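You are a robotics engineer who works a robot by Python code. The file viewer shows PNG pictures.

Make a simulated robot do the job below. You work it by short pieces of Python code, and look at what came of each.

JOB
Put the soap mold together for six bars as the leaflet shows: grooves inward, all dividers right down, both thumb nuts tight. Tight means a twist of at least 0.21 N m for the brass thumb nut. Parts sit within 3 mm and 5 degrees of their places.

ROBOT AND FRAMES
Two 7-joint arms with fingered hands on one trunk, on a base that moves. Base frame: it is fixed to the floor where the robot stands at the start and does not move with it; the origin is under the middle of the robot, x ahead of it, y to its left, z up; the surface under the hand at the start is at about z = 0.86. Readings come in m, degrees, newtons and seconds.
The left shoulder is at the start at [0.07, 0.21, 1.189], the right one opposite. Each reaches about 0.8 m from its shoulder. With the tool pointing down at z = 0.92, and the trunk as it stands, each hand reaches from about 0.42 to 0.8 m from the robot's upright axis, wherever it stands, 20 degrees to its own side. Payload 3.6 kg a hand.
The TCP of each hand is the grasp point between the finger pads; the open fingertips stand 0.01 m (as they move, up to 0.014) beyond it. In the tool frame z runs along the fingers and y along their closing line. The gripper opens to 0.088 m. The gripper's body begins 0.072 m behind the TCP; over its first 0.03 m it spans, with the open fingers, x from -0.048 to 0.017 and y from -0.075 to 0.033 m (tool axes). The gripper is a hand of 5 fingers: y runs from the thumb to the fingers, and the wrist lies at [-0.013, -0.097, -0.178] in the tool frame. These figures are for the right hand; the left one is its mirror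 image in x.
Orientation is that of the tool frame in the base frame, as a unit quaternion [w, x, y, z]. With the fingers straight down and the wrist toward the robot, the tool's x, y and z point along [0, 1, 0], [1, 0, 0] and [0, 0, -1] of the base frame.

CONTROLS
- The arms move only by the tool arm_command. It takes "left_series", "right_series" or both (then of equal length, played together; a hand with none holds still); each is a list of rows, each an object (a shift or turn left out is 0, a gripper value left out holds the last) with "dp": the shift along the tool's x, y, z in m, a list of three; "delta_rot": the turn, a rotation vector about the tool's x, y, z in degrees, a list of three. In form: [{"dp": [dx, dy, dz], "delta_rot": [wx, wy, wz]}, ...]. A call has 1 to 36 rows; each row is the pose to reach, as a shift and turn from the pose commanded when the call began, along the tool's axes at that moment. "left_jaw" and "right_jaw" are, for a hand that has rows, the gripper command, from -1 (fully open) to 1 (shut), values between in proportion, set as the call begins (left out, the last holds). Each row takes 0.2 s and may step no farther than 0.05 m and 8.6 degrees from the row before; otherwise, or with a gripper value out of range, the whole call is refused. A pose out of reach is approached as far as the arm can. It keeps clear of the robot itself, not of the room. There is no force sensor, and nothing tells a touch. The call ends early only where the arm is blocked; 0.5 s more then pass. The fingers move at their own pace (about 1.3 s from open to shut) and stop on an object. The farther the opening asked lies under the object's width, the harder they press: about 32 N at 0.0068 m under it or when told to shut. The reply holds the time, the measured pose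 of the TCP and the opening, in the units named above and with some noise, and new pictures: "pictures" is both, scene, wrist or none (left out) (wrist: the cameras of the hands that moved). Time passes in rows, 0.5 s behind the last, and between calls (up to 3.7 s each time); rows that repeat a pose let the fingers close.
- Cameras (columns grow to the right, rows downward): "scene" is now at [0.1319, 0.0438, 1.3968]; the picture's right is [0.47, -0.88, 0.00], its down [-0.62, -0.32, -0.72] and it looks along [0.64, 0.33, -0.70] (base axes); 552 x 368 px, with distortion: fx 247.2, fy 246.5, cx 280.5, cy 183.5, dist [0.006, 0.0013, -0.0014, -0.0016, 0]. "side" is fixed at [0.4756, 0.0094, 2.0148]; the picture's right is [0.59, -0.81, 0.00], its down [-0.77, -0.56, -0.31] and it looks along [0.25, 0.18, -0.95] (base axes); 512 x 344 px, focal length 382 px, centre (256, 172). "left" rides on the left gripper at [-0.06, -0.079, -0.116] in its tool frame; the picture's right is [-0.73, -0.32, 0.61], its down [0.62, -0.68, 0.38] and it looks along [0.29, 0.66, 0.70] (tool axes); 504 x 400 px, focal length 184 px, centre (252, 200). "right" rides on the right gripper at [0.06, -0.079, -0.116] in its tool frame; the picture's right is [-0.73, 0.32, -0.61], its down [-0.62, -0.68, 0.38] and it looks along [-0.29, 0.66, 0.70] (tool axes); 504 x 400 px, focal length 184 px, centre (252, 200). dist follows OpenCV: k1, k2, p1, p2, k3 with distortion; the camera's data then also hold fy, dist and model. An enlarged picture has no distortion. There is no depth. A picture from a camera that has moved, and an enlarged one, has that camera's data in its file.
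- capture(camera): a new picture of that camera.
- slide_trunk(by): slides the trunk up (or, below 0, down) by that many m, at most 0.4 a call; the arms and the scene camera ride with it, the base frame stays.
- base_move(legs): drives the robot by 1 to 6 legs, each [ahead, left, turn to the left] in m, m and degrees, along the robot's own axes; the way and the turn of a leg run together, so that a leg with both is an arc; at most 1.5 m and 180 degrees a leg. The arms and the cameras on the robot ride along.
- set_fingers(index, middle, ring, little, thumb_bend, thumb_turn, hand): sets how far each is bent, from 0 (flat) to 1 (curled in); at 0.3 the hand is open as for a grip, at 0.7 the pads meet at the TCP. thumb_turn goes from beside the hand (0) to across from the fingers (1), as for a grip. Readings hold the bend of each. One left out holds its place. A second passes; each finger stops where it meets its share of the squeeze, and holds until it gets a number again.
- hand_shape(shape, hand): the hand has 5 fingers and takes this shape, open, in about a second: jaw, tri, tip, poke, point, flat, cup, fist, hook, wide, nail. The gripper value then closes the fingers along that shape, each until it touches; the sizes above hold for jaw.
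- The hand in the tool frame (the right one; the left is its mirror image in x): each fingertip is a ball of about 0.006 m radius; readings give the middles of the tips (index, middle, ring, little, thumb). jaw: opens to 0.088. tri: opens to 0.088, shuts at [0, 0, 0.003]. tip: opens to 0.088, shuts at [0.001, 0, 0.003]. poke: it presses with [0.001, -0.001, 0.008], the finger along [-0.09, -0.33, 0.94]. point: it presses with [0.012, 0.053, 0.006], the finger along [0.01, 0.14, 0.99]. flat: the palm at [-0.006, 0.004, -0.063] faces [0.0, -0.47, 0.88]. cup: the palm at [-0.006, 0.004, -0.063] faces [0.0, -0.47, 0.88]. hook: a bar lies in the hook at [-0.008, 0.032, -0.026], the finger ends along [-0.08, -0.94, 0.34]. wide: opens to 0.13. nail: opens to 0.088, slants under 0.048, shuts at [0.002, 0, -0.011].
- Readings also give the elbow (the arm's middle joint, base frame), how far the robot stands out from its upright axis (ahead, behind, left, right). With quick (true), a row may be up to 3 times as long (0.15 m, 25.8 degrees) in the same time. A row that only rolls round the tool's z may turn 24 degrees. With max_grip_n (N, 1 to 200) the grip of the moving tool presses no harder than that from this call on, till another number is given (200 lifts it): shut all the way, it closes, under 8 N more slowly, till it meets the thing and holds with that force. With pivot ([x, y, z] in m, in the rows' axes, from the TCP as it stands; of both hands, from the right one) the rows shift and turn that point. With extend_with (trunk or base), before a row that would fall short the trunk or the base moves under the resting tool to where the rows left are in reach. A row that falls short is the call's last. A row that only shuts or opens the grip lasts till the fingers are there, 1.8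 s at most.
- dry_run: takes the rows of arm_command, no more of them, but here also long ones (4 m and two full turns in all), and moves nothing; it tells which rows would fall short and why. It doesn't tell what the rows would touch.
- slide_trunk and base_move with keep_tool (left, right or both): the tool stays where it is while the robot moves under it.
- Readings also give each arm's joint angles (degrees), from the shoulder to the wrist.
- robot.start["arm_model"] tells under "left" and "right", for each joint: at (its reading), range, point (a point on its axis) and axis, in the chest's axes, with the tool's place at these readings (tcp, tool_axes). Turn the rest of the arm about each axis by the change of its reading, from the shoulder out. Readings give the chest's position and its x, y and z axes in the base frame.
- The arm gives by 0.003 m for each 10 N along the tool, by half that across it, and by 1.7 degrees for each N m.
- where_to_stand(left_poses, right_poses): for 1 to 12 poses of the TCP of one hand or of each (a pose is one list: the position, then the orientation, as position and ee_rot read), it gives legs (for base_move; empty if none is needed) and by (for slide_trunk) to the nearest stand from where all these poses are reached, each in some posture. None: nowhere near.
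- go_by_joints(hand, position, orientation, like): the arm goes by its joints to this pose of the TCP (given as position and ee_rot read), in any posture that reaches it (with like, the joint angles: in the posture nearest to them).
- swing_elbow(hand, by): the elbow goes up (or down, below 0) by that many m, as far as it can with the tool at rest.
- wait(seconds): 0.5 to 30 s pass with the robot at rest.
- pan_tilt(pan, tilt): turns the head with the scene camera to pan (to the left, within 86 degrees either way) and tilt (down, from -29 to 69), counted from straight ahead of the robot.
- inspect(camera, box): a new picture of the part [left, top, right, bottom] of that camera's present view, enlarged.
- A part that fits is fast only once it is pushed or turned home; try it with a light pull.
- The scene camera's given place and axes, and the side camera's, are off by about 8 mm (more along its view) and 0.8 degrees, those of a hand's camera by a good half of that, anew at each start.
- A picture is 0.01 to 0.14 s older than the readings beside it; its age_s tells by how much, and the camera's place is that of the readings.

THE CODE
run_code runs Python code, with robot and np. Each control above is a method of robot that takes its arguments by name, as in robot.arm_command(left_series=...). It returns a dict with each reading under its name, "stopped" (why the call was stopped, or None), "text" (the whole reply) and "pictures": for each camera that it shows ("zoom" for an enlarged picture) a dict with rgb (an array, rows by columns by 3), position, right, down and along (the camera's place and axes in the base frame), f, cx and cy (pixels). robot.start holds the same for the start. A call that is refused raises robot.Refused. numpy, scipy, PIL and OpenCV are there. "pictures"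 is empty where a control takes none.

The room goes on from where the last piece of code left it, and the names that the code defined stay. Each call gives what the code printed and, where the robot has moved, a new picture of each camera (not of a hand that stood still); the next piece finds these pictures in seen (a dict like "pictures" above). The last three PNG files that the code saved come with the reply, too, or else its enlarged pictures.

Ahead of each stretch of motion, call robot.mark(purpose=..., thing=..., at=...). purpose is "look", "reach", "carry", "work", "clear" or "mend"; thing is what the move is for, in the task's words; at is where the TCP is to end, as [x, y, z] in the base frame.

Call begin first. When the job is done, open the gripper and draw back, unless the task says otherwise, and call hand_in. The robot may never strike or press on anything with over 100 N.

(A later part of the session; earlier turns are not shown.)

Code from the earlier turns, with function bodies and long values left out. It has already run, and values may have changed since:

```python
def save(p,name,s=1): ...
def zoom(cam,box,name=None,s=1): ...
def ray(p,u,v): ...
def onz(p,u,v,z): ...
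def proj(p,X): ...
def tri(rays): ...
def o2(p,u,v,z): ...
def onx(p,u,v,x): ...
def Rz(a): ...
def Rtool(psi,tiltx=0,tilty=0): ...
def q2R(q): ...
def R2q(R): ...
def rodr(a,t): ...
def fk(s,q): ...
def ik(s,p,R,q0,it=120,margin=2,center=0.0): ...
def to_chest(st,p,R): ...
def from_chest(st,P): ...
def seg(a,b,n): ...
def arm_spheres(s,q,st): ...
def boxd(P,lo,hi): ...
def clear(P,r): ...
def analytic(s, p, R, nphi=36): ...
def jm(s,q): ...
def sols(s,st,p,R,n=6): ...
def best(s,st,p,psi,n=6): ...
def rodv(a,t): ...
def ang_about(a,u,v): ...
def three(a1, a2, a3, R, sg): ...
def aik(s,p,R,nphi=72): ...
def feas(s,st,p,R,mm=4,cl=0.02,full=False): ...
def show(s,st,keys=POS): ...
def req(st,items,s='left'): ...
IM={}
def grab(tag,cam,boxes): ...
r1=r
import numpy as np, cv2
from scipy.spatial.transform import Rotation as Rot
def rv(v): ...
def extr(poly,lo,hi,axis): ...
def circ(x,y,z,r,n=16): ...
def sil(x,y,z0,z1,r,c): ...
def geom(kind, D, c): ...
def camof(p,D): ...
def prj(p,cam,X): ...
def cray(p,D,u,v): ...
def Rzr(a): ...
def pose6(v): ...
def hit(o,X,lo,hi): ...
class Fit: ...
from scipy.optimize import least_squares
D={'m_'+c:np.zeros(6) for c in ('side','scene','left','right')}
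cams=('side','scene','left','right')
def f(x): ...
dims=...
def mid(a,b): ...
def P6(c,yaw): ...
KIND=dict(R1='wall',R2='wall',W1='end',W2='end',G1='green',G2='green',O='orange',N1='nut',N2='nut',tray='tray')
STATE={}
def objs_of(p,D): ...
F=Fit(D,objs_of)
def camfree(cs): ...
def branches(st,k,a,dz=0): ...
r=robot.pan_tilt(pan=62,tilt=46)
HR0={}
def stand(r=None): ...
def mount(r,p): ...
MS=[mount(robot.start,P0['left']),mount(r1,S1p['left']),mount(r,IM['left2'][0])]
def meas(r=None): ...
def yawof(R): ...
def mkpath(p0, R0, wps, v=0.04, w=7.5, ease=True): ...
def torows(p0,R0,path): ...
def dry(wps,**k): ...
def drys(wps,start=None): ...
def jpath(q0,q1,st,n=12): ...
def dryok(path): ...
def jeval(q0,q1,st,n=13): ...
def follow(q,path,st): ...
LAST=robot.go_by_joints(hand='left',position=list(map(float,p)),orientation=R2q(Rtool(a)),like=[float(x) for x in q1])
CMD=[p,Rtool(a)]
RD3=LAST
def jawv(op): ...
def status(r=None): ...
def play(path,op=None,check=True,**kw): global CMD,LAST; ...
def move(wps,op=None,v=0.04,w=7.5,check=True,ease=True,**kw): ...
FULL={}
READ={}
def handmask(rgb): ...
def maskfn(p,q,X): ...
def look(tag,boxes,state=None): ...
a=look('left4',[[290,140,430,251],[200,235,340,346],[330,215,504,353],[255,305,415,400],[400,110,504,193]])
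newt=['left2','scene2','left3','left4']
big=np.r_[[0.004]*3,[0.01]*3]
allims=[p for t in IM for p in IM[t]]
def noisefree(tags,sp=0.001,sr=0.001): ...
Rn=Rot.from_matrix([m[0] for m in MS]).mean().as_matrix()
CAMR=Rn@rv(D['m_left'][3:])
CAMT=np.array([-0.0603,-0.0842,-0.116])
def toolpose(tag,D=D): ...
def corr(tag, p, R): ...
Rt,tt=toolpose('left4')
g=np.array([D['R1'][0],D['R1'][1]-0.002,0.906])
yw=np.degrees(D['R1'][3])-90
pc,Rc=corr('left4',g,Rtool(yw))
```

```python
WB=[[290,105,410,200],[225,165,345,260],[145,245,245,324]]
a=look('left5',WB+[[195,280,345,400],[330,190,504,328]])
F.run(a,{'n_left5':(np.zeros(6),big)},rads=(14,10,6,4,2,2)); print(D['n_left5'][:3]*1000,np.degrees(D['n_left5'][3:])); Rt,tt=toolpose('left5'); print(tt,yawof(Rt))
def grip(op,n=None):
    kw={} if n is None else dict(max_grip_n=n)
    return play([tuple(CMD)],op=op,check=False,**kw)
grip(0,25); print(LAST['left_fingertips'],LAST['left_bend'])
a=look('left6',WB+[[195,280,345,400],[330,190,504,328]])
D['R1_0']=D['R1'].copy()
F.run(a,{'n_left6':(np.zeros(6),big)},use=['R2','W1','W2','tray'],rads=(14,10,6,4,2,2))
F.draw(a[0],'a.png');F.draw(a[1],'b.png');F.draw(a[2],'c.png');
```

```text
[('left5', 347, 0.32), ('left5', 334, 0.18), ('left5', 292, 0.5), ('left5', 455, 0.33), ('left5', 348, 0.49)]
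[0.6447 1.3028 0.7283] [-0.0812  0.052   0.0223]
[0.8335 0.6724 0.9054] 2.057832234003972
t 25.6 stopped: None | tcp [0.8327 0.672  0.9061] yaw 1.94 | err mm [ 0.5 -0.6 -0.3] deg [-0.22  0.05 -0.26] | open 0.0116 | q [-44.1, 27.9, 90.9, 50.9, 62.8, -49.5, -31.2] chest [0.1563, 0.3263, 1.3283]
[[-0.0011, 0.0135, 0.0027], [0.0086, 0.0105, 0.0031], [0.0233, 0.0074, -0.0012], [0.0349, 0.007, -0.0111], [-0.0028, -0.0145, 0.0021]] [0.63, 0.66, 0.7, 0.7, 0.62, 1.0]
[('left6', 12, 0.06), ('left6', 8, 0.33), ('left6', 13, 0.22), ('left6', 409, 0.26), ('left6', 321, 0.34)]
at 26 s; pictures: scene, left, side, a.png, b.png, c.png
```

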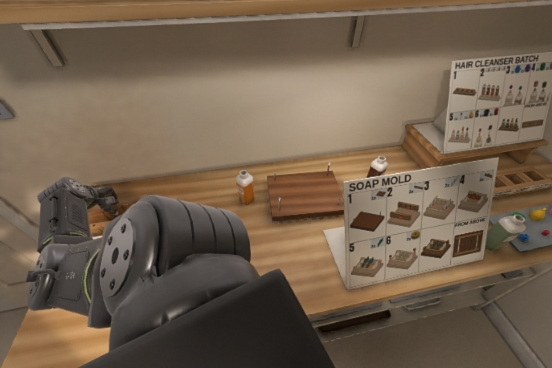

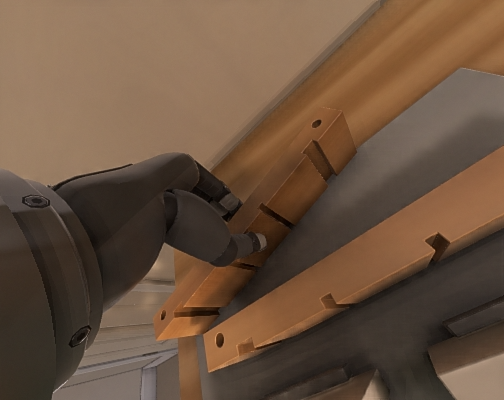

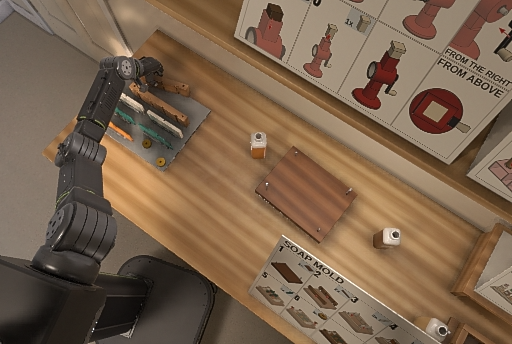

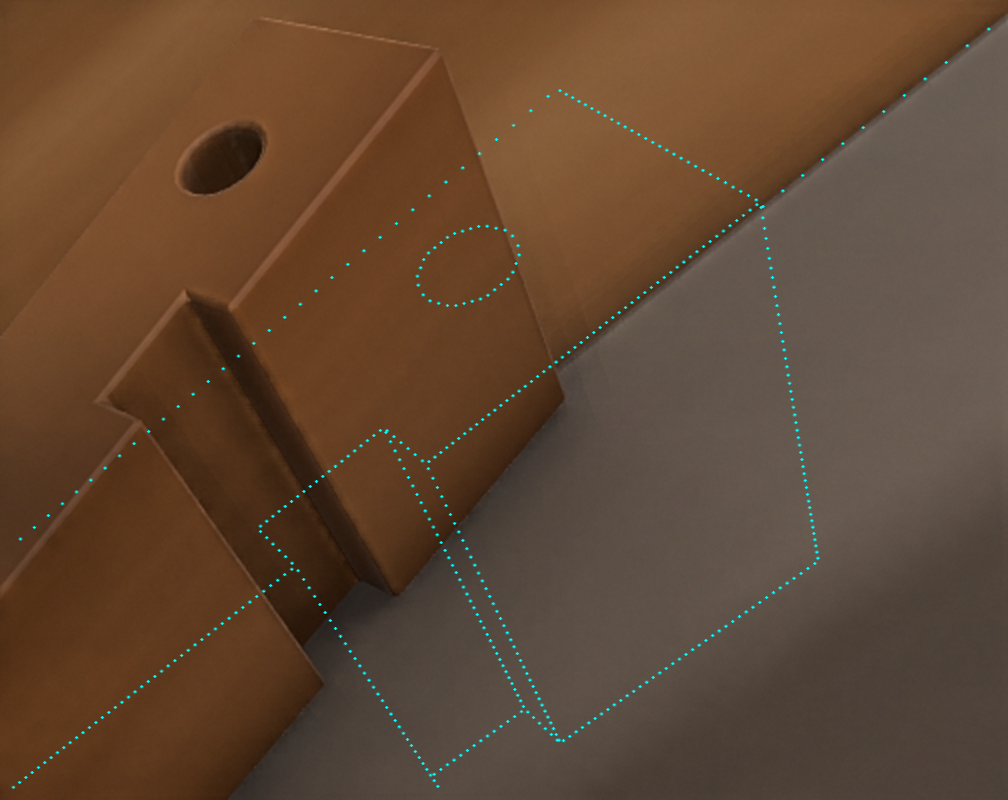

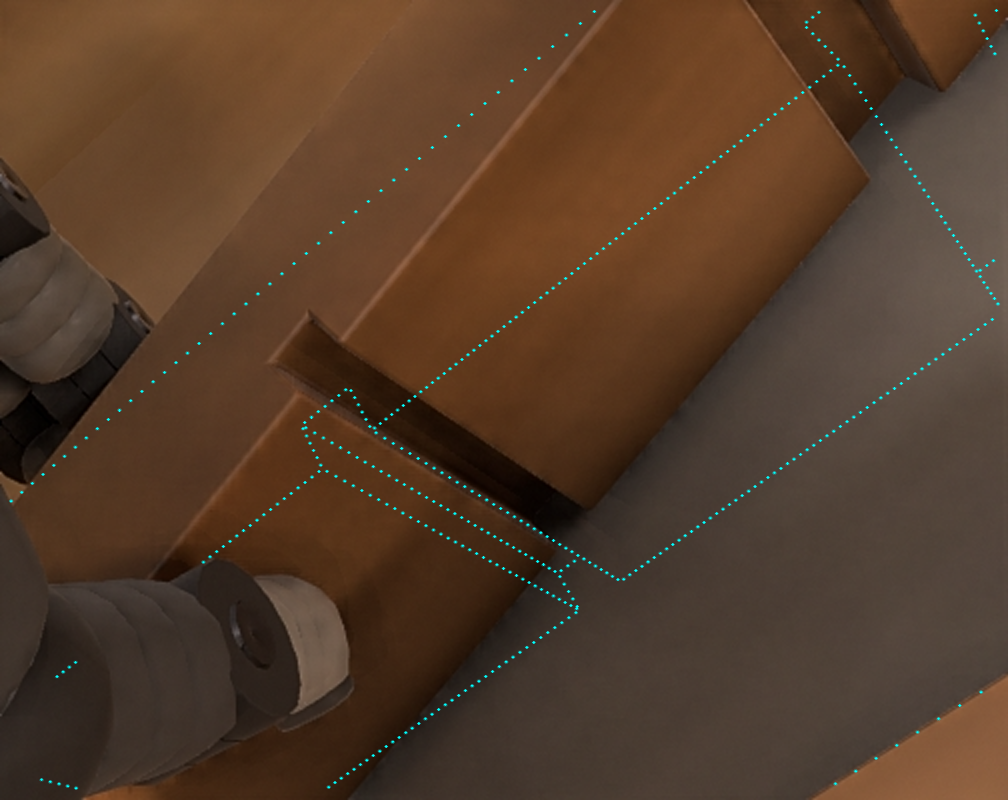

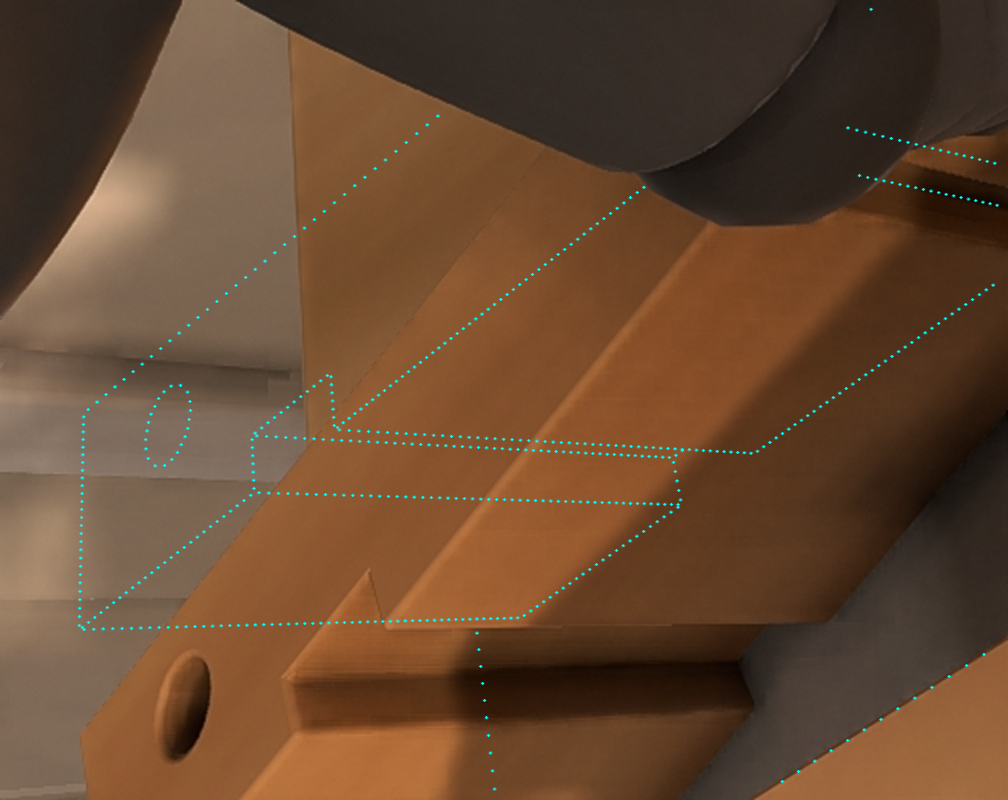

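```python
def heldpose(tag,key,D=D):
    Rt,tt=toolpose(tag,D); e=D[key]; return Rt@HR0[key]@rv(e[3:]),Rt@e[:3]+tt
def pnp_held(tag,key,pts):
    def f(x):
        D[key]=x; R,t=heldpose(tag,key); return np.concatenate([prj(p,camof(p,D),R@np.array(X)+t)-[u/2+.25,v/2+.25] for p,X,u,v in pts])
    s=least_squares(f,D[key].copy(),x_scale=0.01); D[key]=s.x.copy(); print('pnp rms',np.sqrt(np.mean(s.fun**2)))
HR0['h1']=np.diag([1,-1,-1.]); D['h1']=np.array([0.002,0,0.036,0,0,0.26])
pnp_held('left6','h1',[(a[0],(-0.098,-0.002,0.05),221,158),(a[2],(0.098,-0.002,0.05),183,704),(a[0],(-0.112,0.01,0.05),439,50),(a[0],(-0.112,0.01,0),564,399),(a[1],(-0.0282,0.01,0),588,510)])
STATE['left6']={'R1':'h1'}
HS=np.r_[[0.004]*3,[0.05]*3]
F.run(a,{'n_left6':(np.zeros(6),big),'h1':(None,HS)},rads=(6,4,2,2))
def showheld(tag,key):
    R,t=heldpose(tag,key); print(key,'in tool mm',np.round(D[key][:3]*1000,2),'deg',np.round(np.degrees(D[key][3:]),2),'| world',t,'yaw %.2f'%np.degrees(np.arctan2(R[1,0],R[0,0])),'up',R[:,2])
showheld('left6','h1'); print(F.sd['h1'], D['n_left6'][:3]*1000, toolpose('left6')[1])
F.draw(a[0],'a.png');F.draw(a[1],'b.png');F.draw(a[3],'c.png');
```

```text
pnp rms 0.7930666593689216
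[('left6', 295, 0.22), ('left6', 331, 0.18), ('left6', 361, 0.45), ('left6', 525, 0.24), ('left6', 320, 0.35)]
h1 in tool mm [ 3.91 -1.09 35.01] deg [ 0.2  -0.36 15.44] | world [0.8325 0.676  0.8702] yaw 107.50 up [ 0.0077 -0.0001  1.    ]
[0.     0.     0.     0.0011 0.0007 0.0005] [0.8115 1.1406 0.7654] [0.8339 0.6723 0.9052]
at 26 s; pictures: a.png, b.png, c.png
```

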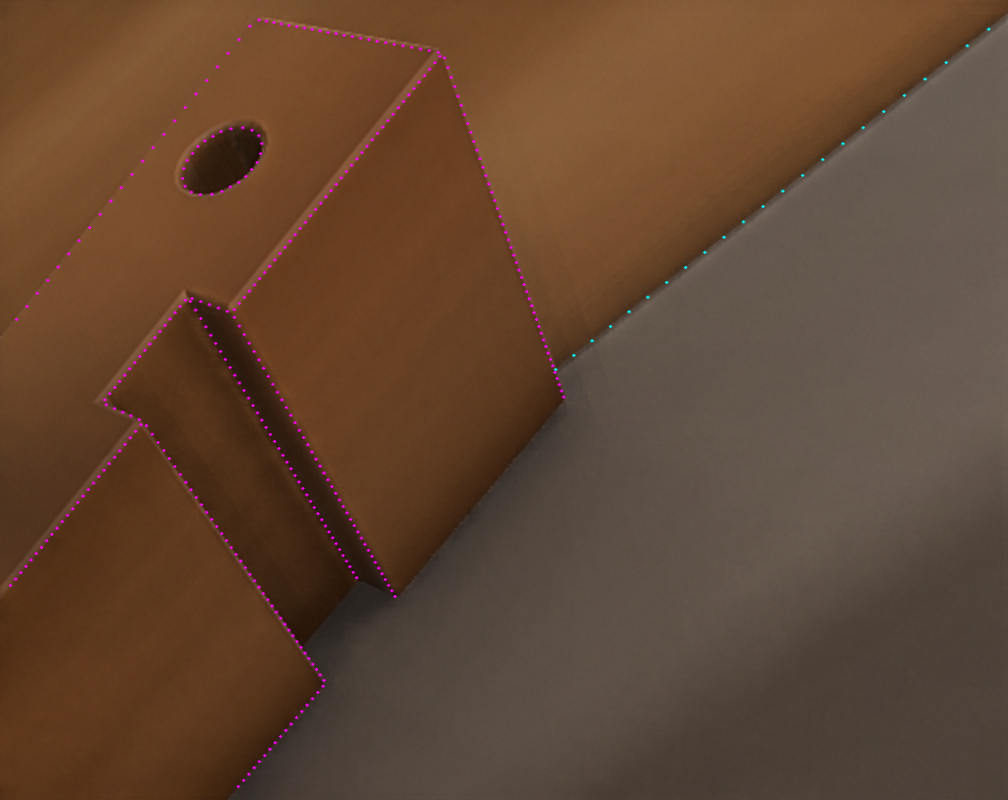

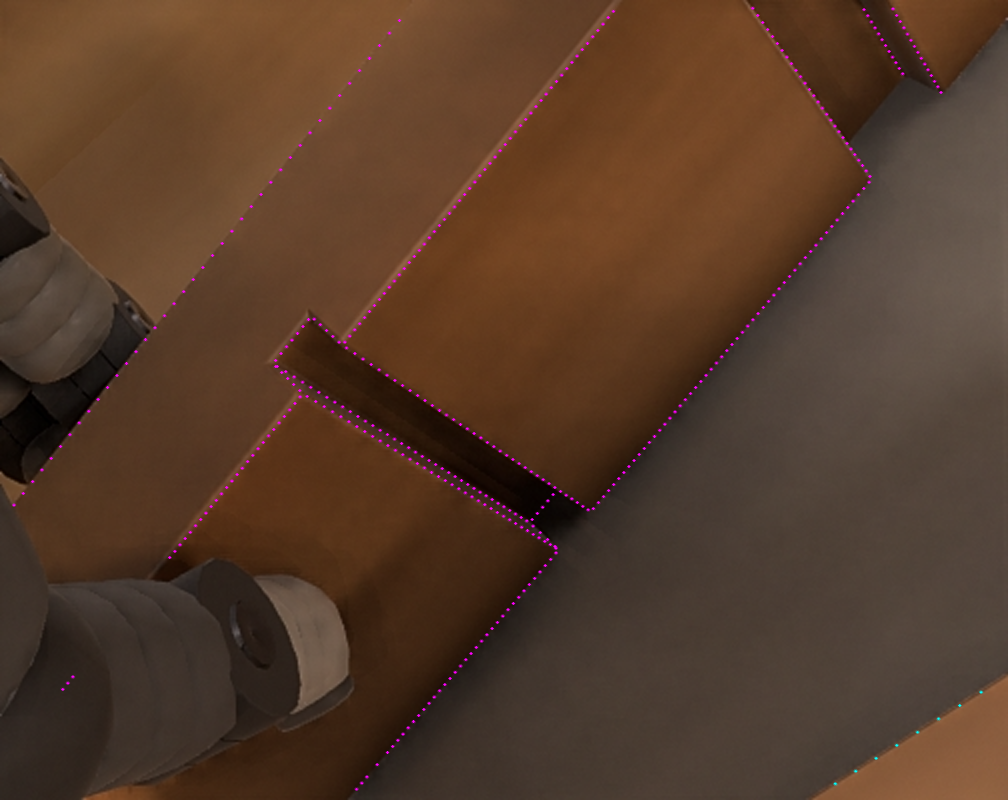

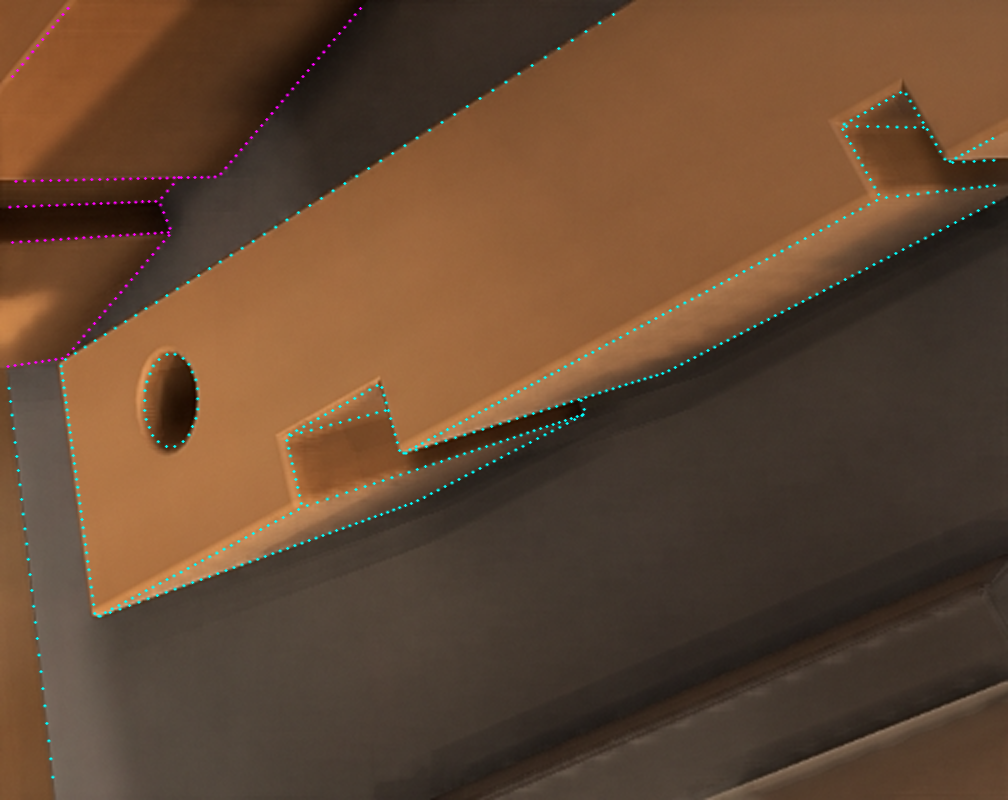

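```python
def placed(k):
    Rb,tb=pose6(D['base']); R,t=pose6(D['in_'+k]); return Rb@R,Rb@t+tb
def tool_for(key,R,t):
    e=D[key]; Rt=R@(HR0[key]@rv(e[3:])).T; return t-Rt@e[:3],Rt
pb=D['pb'][0]
D['in_R1']=np.array([0,-(pb-0.002),0,0,0,0.]); D['in_R2']=np.array([0,(pb-0.002),0,np.pi,0,0.])
R,t=placed('R1'); ph,Rh=tool_for('h1',R,t+[0,0,0.076]); print(ph,yawof(Rh))
p0=CMD[0].copy()
wps=[(p0+[0,0,0.06],CMD[1]),((0.845,0.55,1.04),Rtool(-10)),((0.875,0.33,1.075),Rtool(-22)),((ph[0],ph[1]+0.015,1.065),Rh),(ph,Rh)]
path=mkpath(*CMD,wps,v=0.035); print(len(path)); print(dryok(path+[(ph-[0,0,0.04],Rh),(ph-[0,0,0.076],Rh)]))
```

```text
[0.8811 0.0537 1.003 ] -18.99898882473876
23
every row is in reach
at 26 s; pictures: scene, side
```

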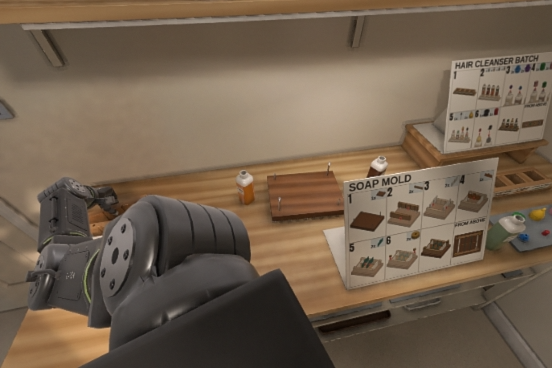

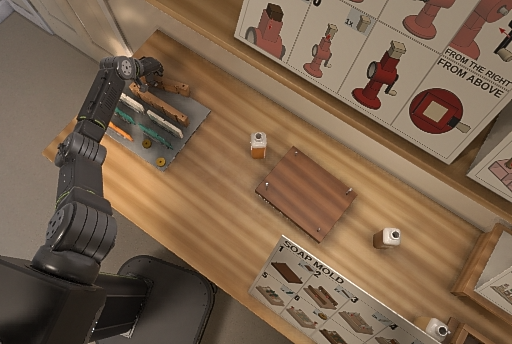

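```python
robot.mark(purpose='carry',thing='far long wall',at=list(map(float,ph-[0,0,0.076])))
move([wps[0]],v=0.03)
print(LAST['left_fingertips'])
a=look('left7',WB+[[195,280,345,400],[330,190,504,328]],{'R1':'h1'})
F.run(a,{'n_left7':(np.zeros(6),big),'h1':(None,HS)},rads=(14,10,6,4,2,2)); showheld('left7','h1')
F.draw(a[0],'a.png');F.draw(a[2],'b.png');
```

```text
t 26.6 stopped: None | tcp [0.834  0.6722 0.9677] yaw 1.94 | err mm [ 1.8 -0.4  1.3] deg [-0.06  0.21 -0.26] | open 0.0107 | q [-49.9, 25.7, 93.4, 62.5, 61.8, -56.4, -22.2] chest [0.1566, 0.3264, 1.3283]
[[-0.0022, 0.0122, 0.003], [0.0086, 0.0105, 0.0031], [0.0234, 0.0085, -0.0001], [0.0339, 0.0069, -0.0105], [-0.0025, -0.0153, 0.0027]]
[('left7', 123, 0.5), ('left7', 253, 0.67), ('left7', 94, 0.42), ('left7', 391, 0.3), ('left7', 375, 0.38)]
h1 in tool mm [ 3.3  -3.41 34.73] deg [ 1.2   0.34 12.77] | world [0.8303 0.6763 0.9316] yaw 104.87 up [0.0238 0.0126 0.9996]
at 27 s; pictures: scene, left, side, a.png, b.png
```

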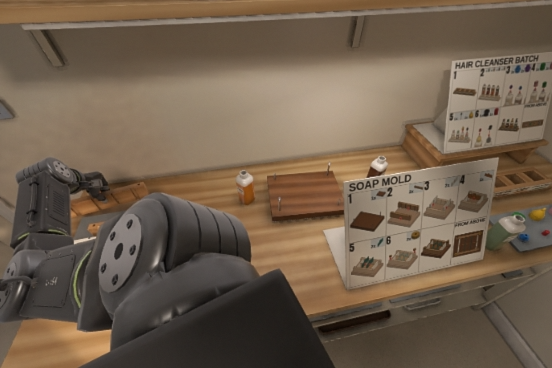

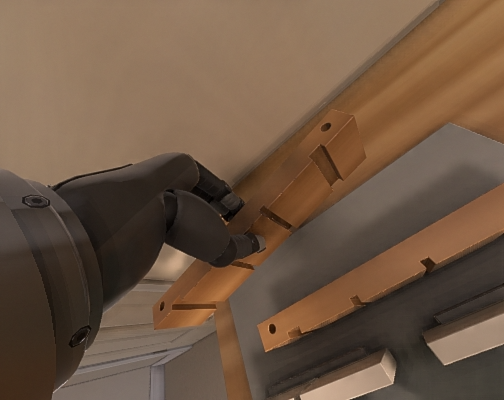

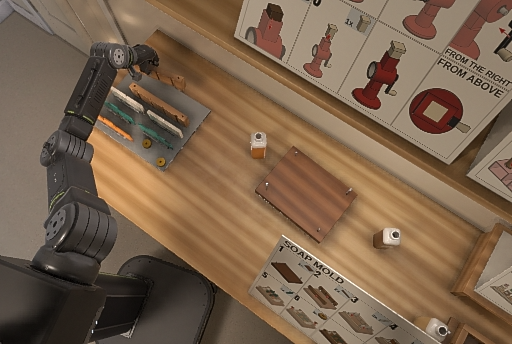

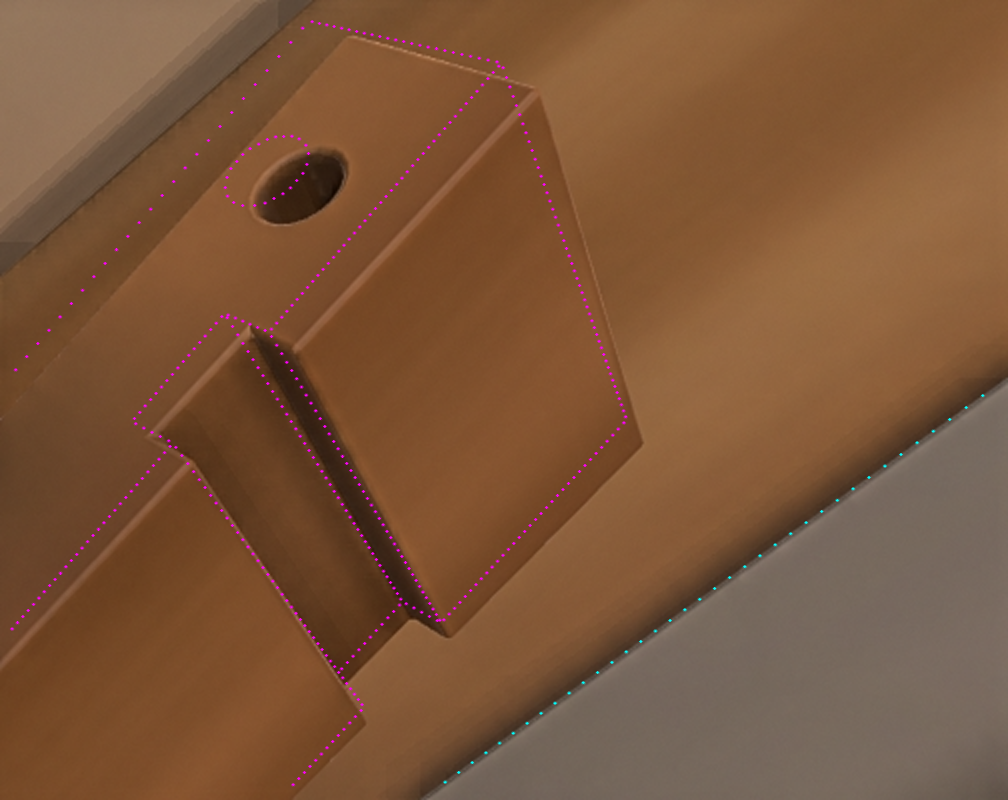

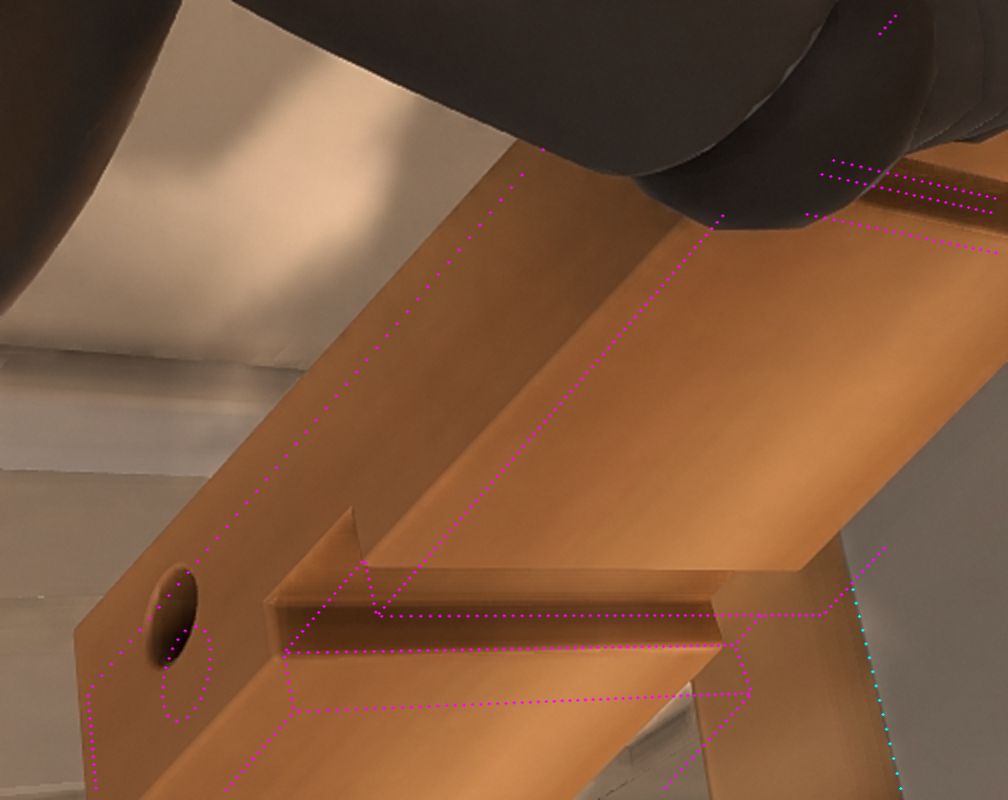

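```python
def score(ims,use):
    s=0
    for p in ims:
        M=F.match(p,2,use)
        if M: r=F.res(p,M,D); s+=(np.concatenate([m[5] for m in M])*np.exp(-(r/0.7)**2)).sum()
    return s
def track(tag,key,part,yaws=(0,-3,3),rolls=(0,),ims=None,fine=(8,5,3,2,2)):
    ims=ims or IM[tag]; use=['H'+part]; x0=D[key].copy(); best=None
    mid=[p for p in ims if p['f']<520] or [FULL[tag]]
    for dy in yaws:
      for dr in rolls:
        D[key]=x0.copy(); D[key][5]+=np.radians(dy); D[key][3]+=np.radians(dr); D[key][1]-=np.radians(dr)*D[key][2]
        F.run([FULL[tag]],{key:(None,HS)},rads=(6,4,3,2),use=use,verbose=False)
        sc=score([FULL[tag]],use)
        if best is None or sc>best[0]: best=(sc,D[key].copy())
    D[key]=best[1]; F.run(ims,{key:(None,HS)},rads=fine,use=use); showheld(tag,key)
track('left7','h1','R1')
F.draw(a[0],'a.png');F.draw(a[2],'b.png');
```

```text
[('left7', 328, 0.27), ('left7', 330, 0.24), ('left7', 292, 0.41), ('left7', 85, 0.32), ('left7', 2, 0.04)]
h1 in tool mm [ 4.04 -1.21 35.37] deg [ 0.08 -0.63 10.65] | world [0.8324 0.6771 0.9309] yaw 102.75 up [ 0.0069 -0.0071  1.    ]
at 27 s; pictures: a.png, b.png
```

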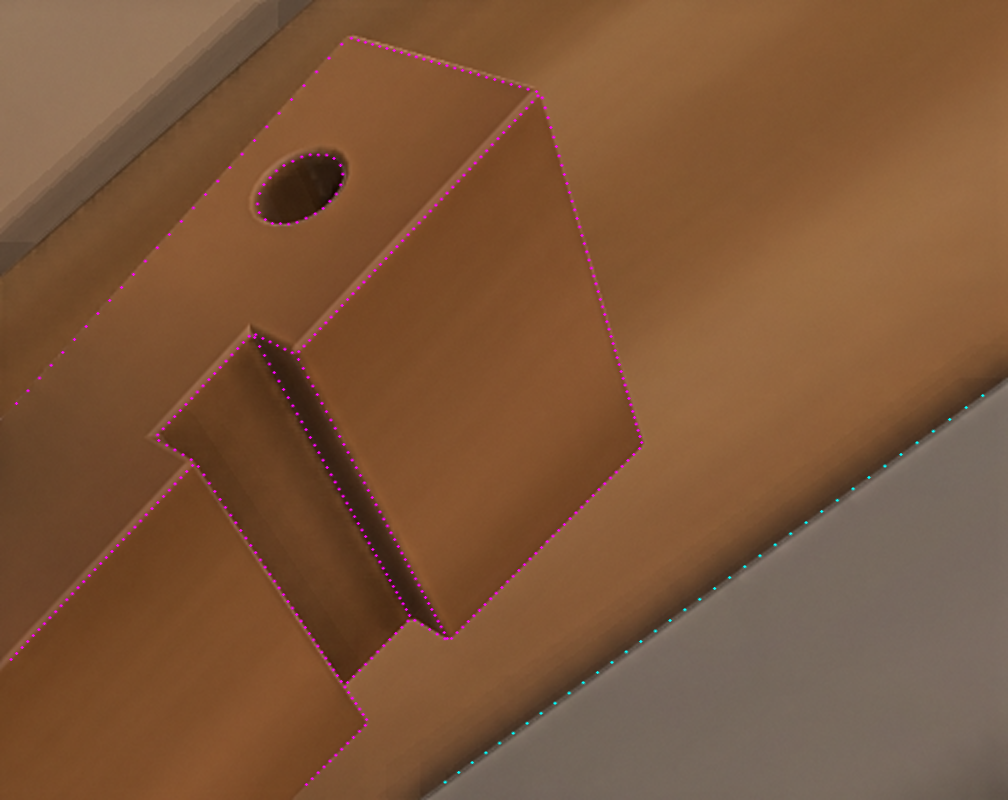

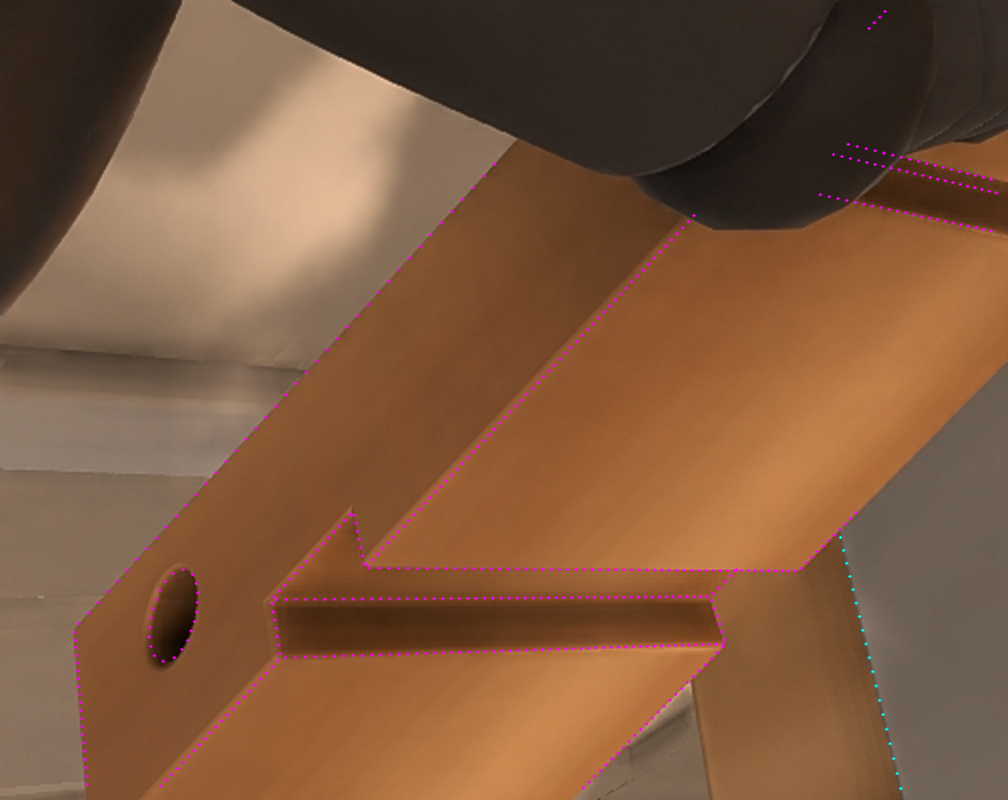

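```python
R,t=placed('R1'); ph,Rh=tool_for('h1',R,t+[0,0,0.076]); print(ph,yawof(Rh))
wps=[((0.845,0.57,1.04),Rtool(-10)),((0.875,0.35,1.075),Rtool(-24)),((ph[0],ph[1]+0.015,1.065),Rh),(ph,Rh)]
path=mkpath(*CMD,wps,v=0.035); ok=dryok(path+[(ph-[0,0,0.04],Rh),(ph-[0,0,0.076],Rh)]); print(ok)
if ok.startswith('every'):
    play(path); print(LAST['left_fingertips'])
    a=look('left8',WB+[[200,270,330,373],[330,190,504,328],[290,150,400,237]],{'R1':'h1'})
    track('left8','h1','R1')
    F.run(a,{'n_left8':(np.zeros(6),big)},use=['base'],rads=(14,10,6,4,2,2)); print(D['n_left8'][:3]*1000,np.degrees(D['n_left8'][3:]),F.sd['n_left8'])
    F.draw(FULL['left8'],'a.png');F.draw(a[3],'b.png');F.draw(a[5],'c.png');
```

```text
[0.8816 0.0537 1.0034] -14.20617633643807
every row is in reach
t 32.5 stopped: None | tcp [0.882  0.0544 1.0029] yaw -14.06 | err mm [ 0.4  0.7 -0.5] deg [-0.12 -0.17  0.15] | open 0.0 | q [9.2, 66.1, -8.8, 81.2, 34.4, -66.7, 62.2] chest [0.1578, 0.3246, 1.3286]
[[-0.0046, 0.0002, 0.0027], [0.0053, 0.0059, 0.004], [0.0229, 0.0033, -0.0006], [0.0354, 0.0037, -0.0115], [0.0013, 0.0023, 0.0002]]
[('left8', 68, 0.6), ('left8', 77, 0.08), ('left8', 40, 0.11), ('left8', 32, 0.2), ('left8', 8, 0.08), ('left8', 84, 0.14)]
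h1 in tool mm [ 0.2  -7.08 34.46] deg [3.7  3.81 8.11] | world [0.8755 0.0563 0.9688] yaw 84.19 up [0.0728 0.0663 0.9951]
[('left8', 89, 0.31), ('left8', 6, 0.4), ('left8', 36, 0.22), ('left8', 78, 0.18), ('left8', 73, 0.13), ('left8', 89, 0.35)]
[ 1.0781  0.6571 -0.2583] [ 0.1308 -0.3321 -0.1022] [0.0007 0.0005 0.0003 0.0021 0.0027 0.001 ]
at 33 s; pictures: scene, left, side, a.png, b.png, c.png
```

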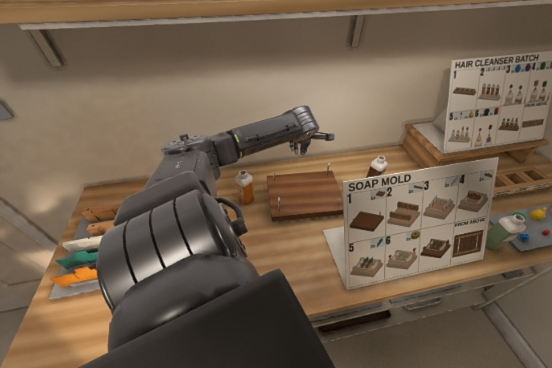

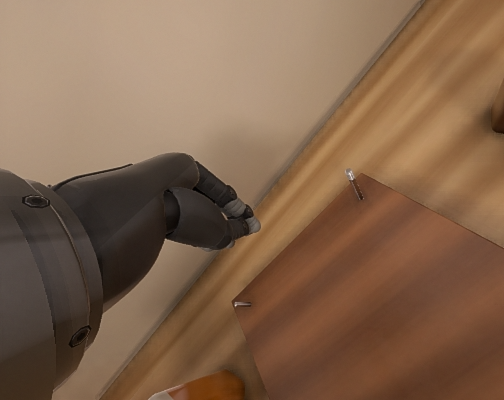

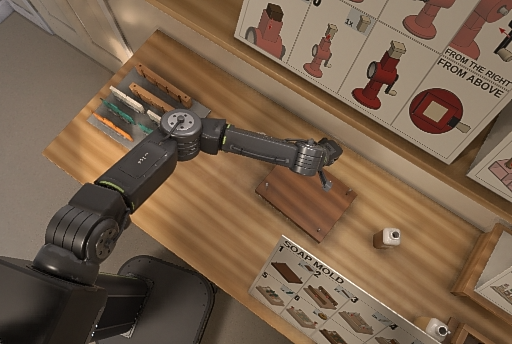

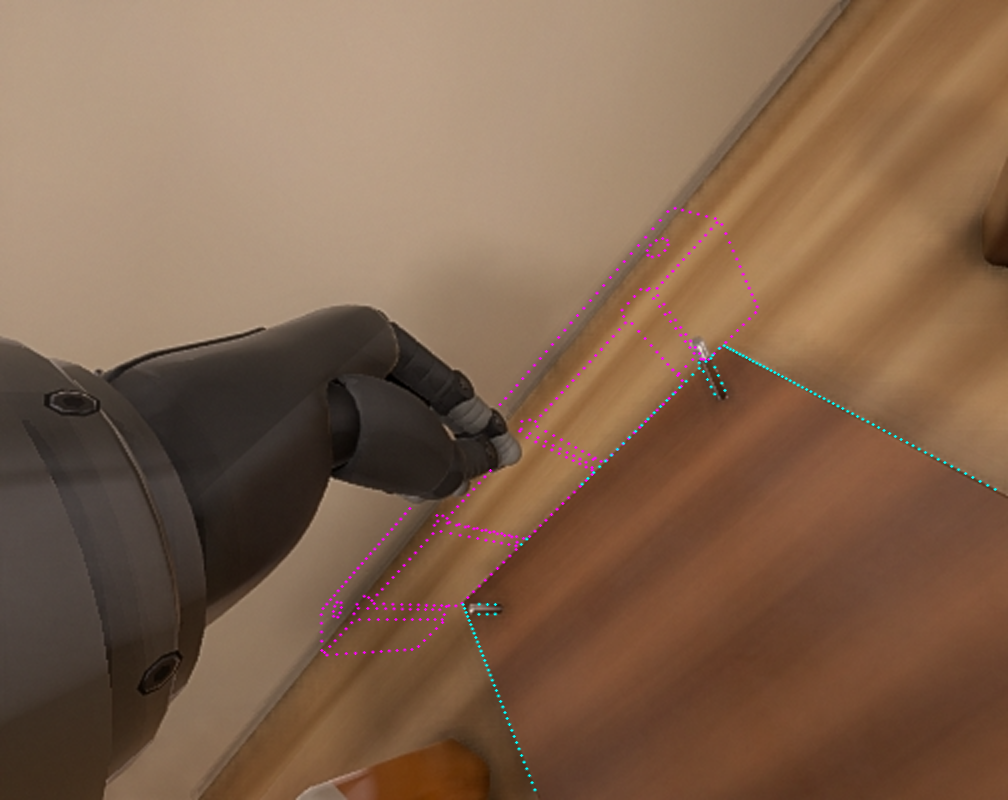

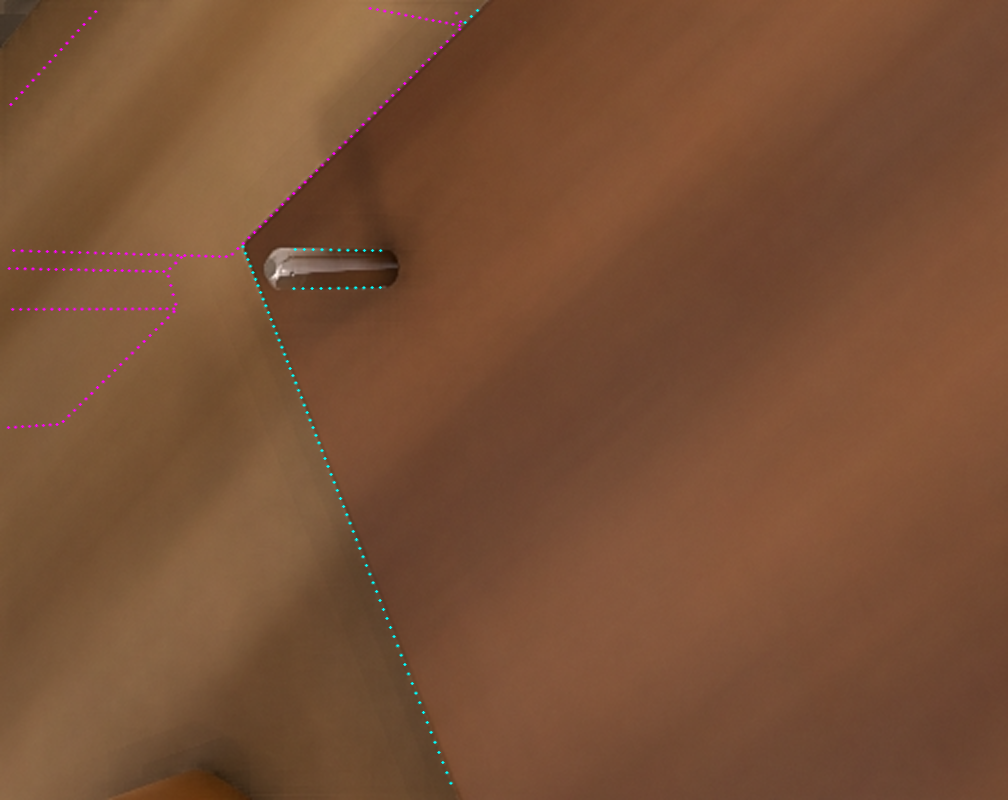

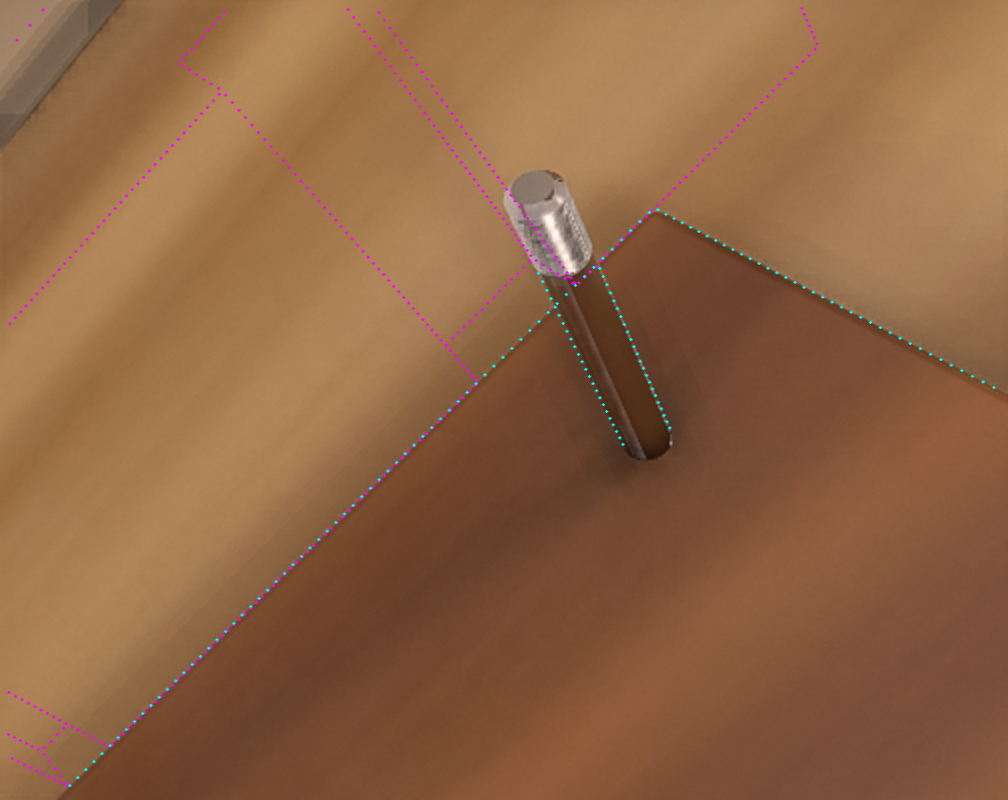

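```python
STATE['left8']={'R1':'gone'}
STATE['side1']={}
s1=grab('side1','side',[[120,55,205,112],[125,70,215,130],[85,80,170,137]])
F.draw(s1[0],'a.png'); save(s1[1],'b.png',2); zoom('scene',[45,195,137,300],'c.png',2)
print(READ['left6']['text']); print(READ['left7']['left_bend'],READ['left7']['time_s'])
```

```text
time_s: 25.6
left_position: [0.8327, 0.672, 0.9061]
left_ee_rot: [0.002, 0.695, 0.719, -0.003]
left_opening: 0.0116
left_shape: jaw
left_bend: [0.63, 0.66, 0.7, 0.7, 0.62, 1.0]
left_fingertips: [[-0.0011, 0.0135, 0.0027], [0.0086, 0.0105, 0.0031], [0.0233, 0.0074, -0.0012], [0.0349, 0.007, -0.0111], [-0.0028, -0.0145, 0.0021]]
left_joint angles: [-44.1, 27.9, 90.9, 50.9, 62.8, -49.5, -31.2]
left_elbow: [0.4869, 0.542, 1.1446]
right_position: [0.3435, -0.1081, 1.3274]
right_ee_rot: [0.0, 0.989, 0.146, 0.0]
right_opening: 0.0875
right_shape: jaw
right_bend: [0.3, 0.3, 0.3, 0.3, 0.3, 0.97]
right_fingertips: [[0.0047, 0.0495, 0.0024], [-0.0093, 0.0498, 0.003], [-0.0229, 0.05, 0.0004], [-0.0362, 0.0484, -0.0162], [0.0003, -0.0495, 0.0013]]
right_joint angles: [128.7, 12.0, -99.3, 99.7, 90.1, -80.9, 87.7]
right_elbow: [0.0085, -0.0438, 1.5149]
left joints allow a turn about the tool's z of: [20.0, -110.0]
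trunk travel left (down, up): [-0.864, 0.076]
robot x, y, heading: [0.1503, 0.326, -73.1]
stands out: [0.534, 0.267, 0.798, 0.298]
chest position: [0.1563, 0.3263, 1.3283]
chest axes: [[0.2925, -0.9563, -0.0005], [0.9563, 0.2925, -0.0019], [0.002, 0.0, 1.0]]
head pan, tilt: [61.9, 46.1]
[0.64, 0.66, 0.68, 0.71, 0.61, 1.0] 26.6
at 33 s; pictures: a.png, b.png, c.png
```

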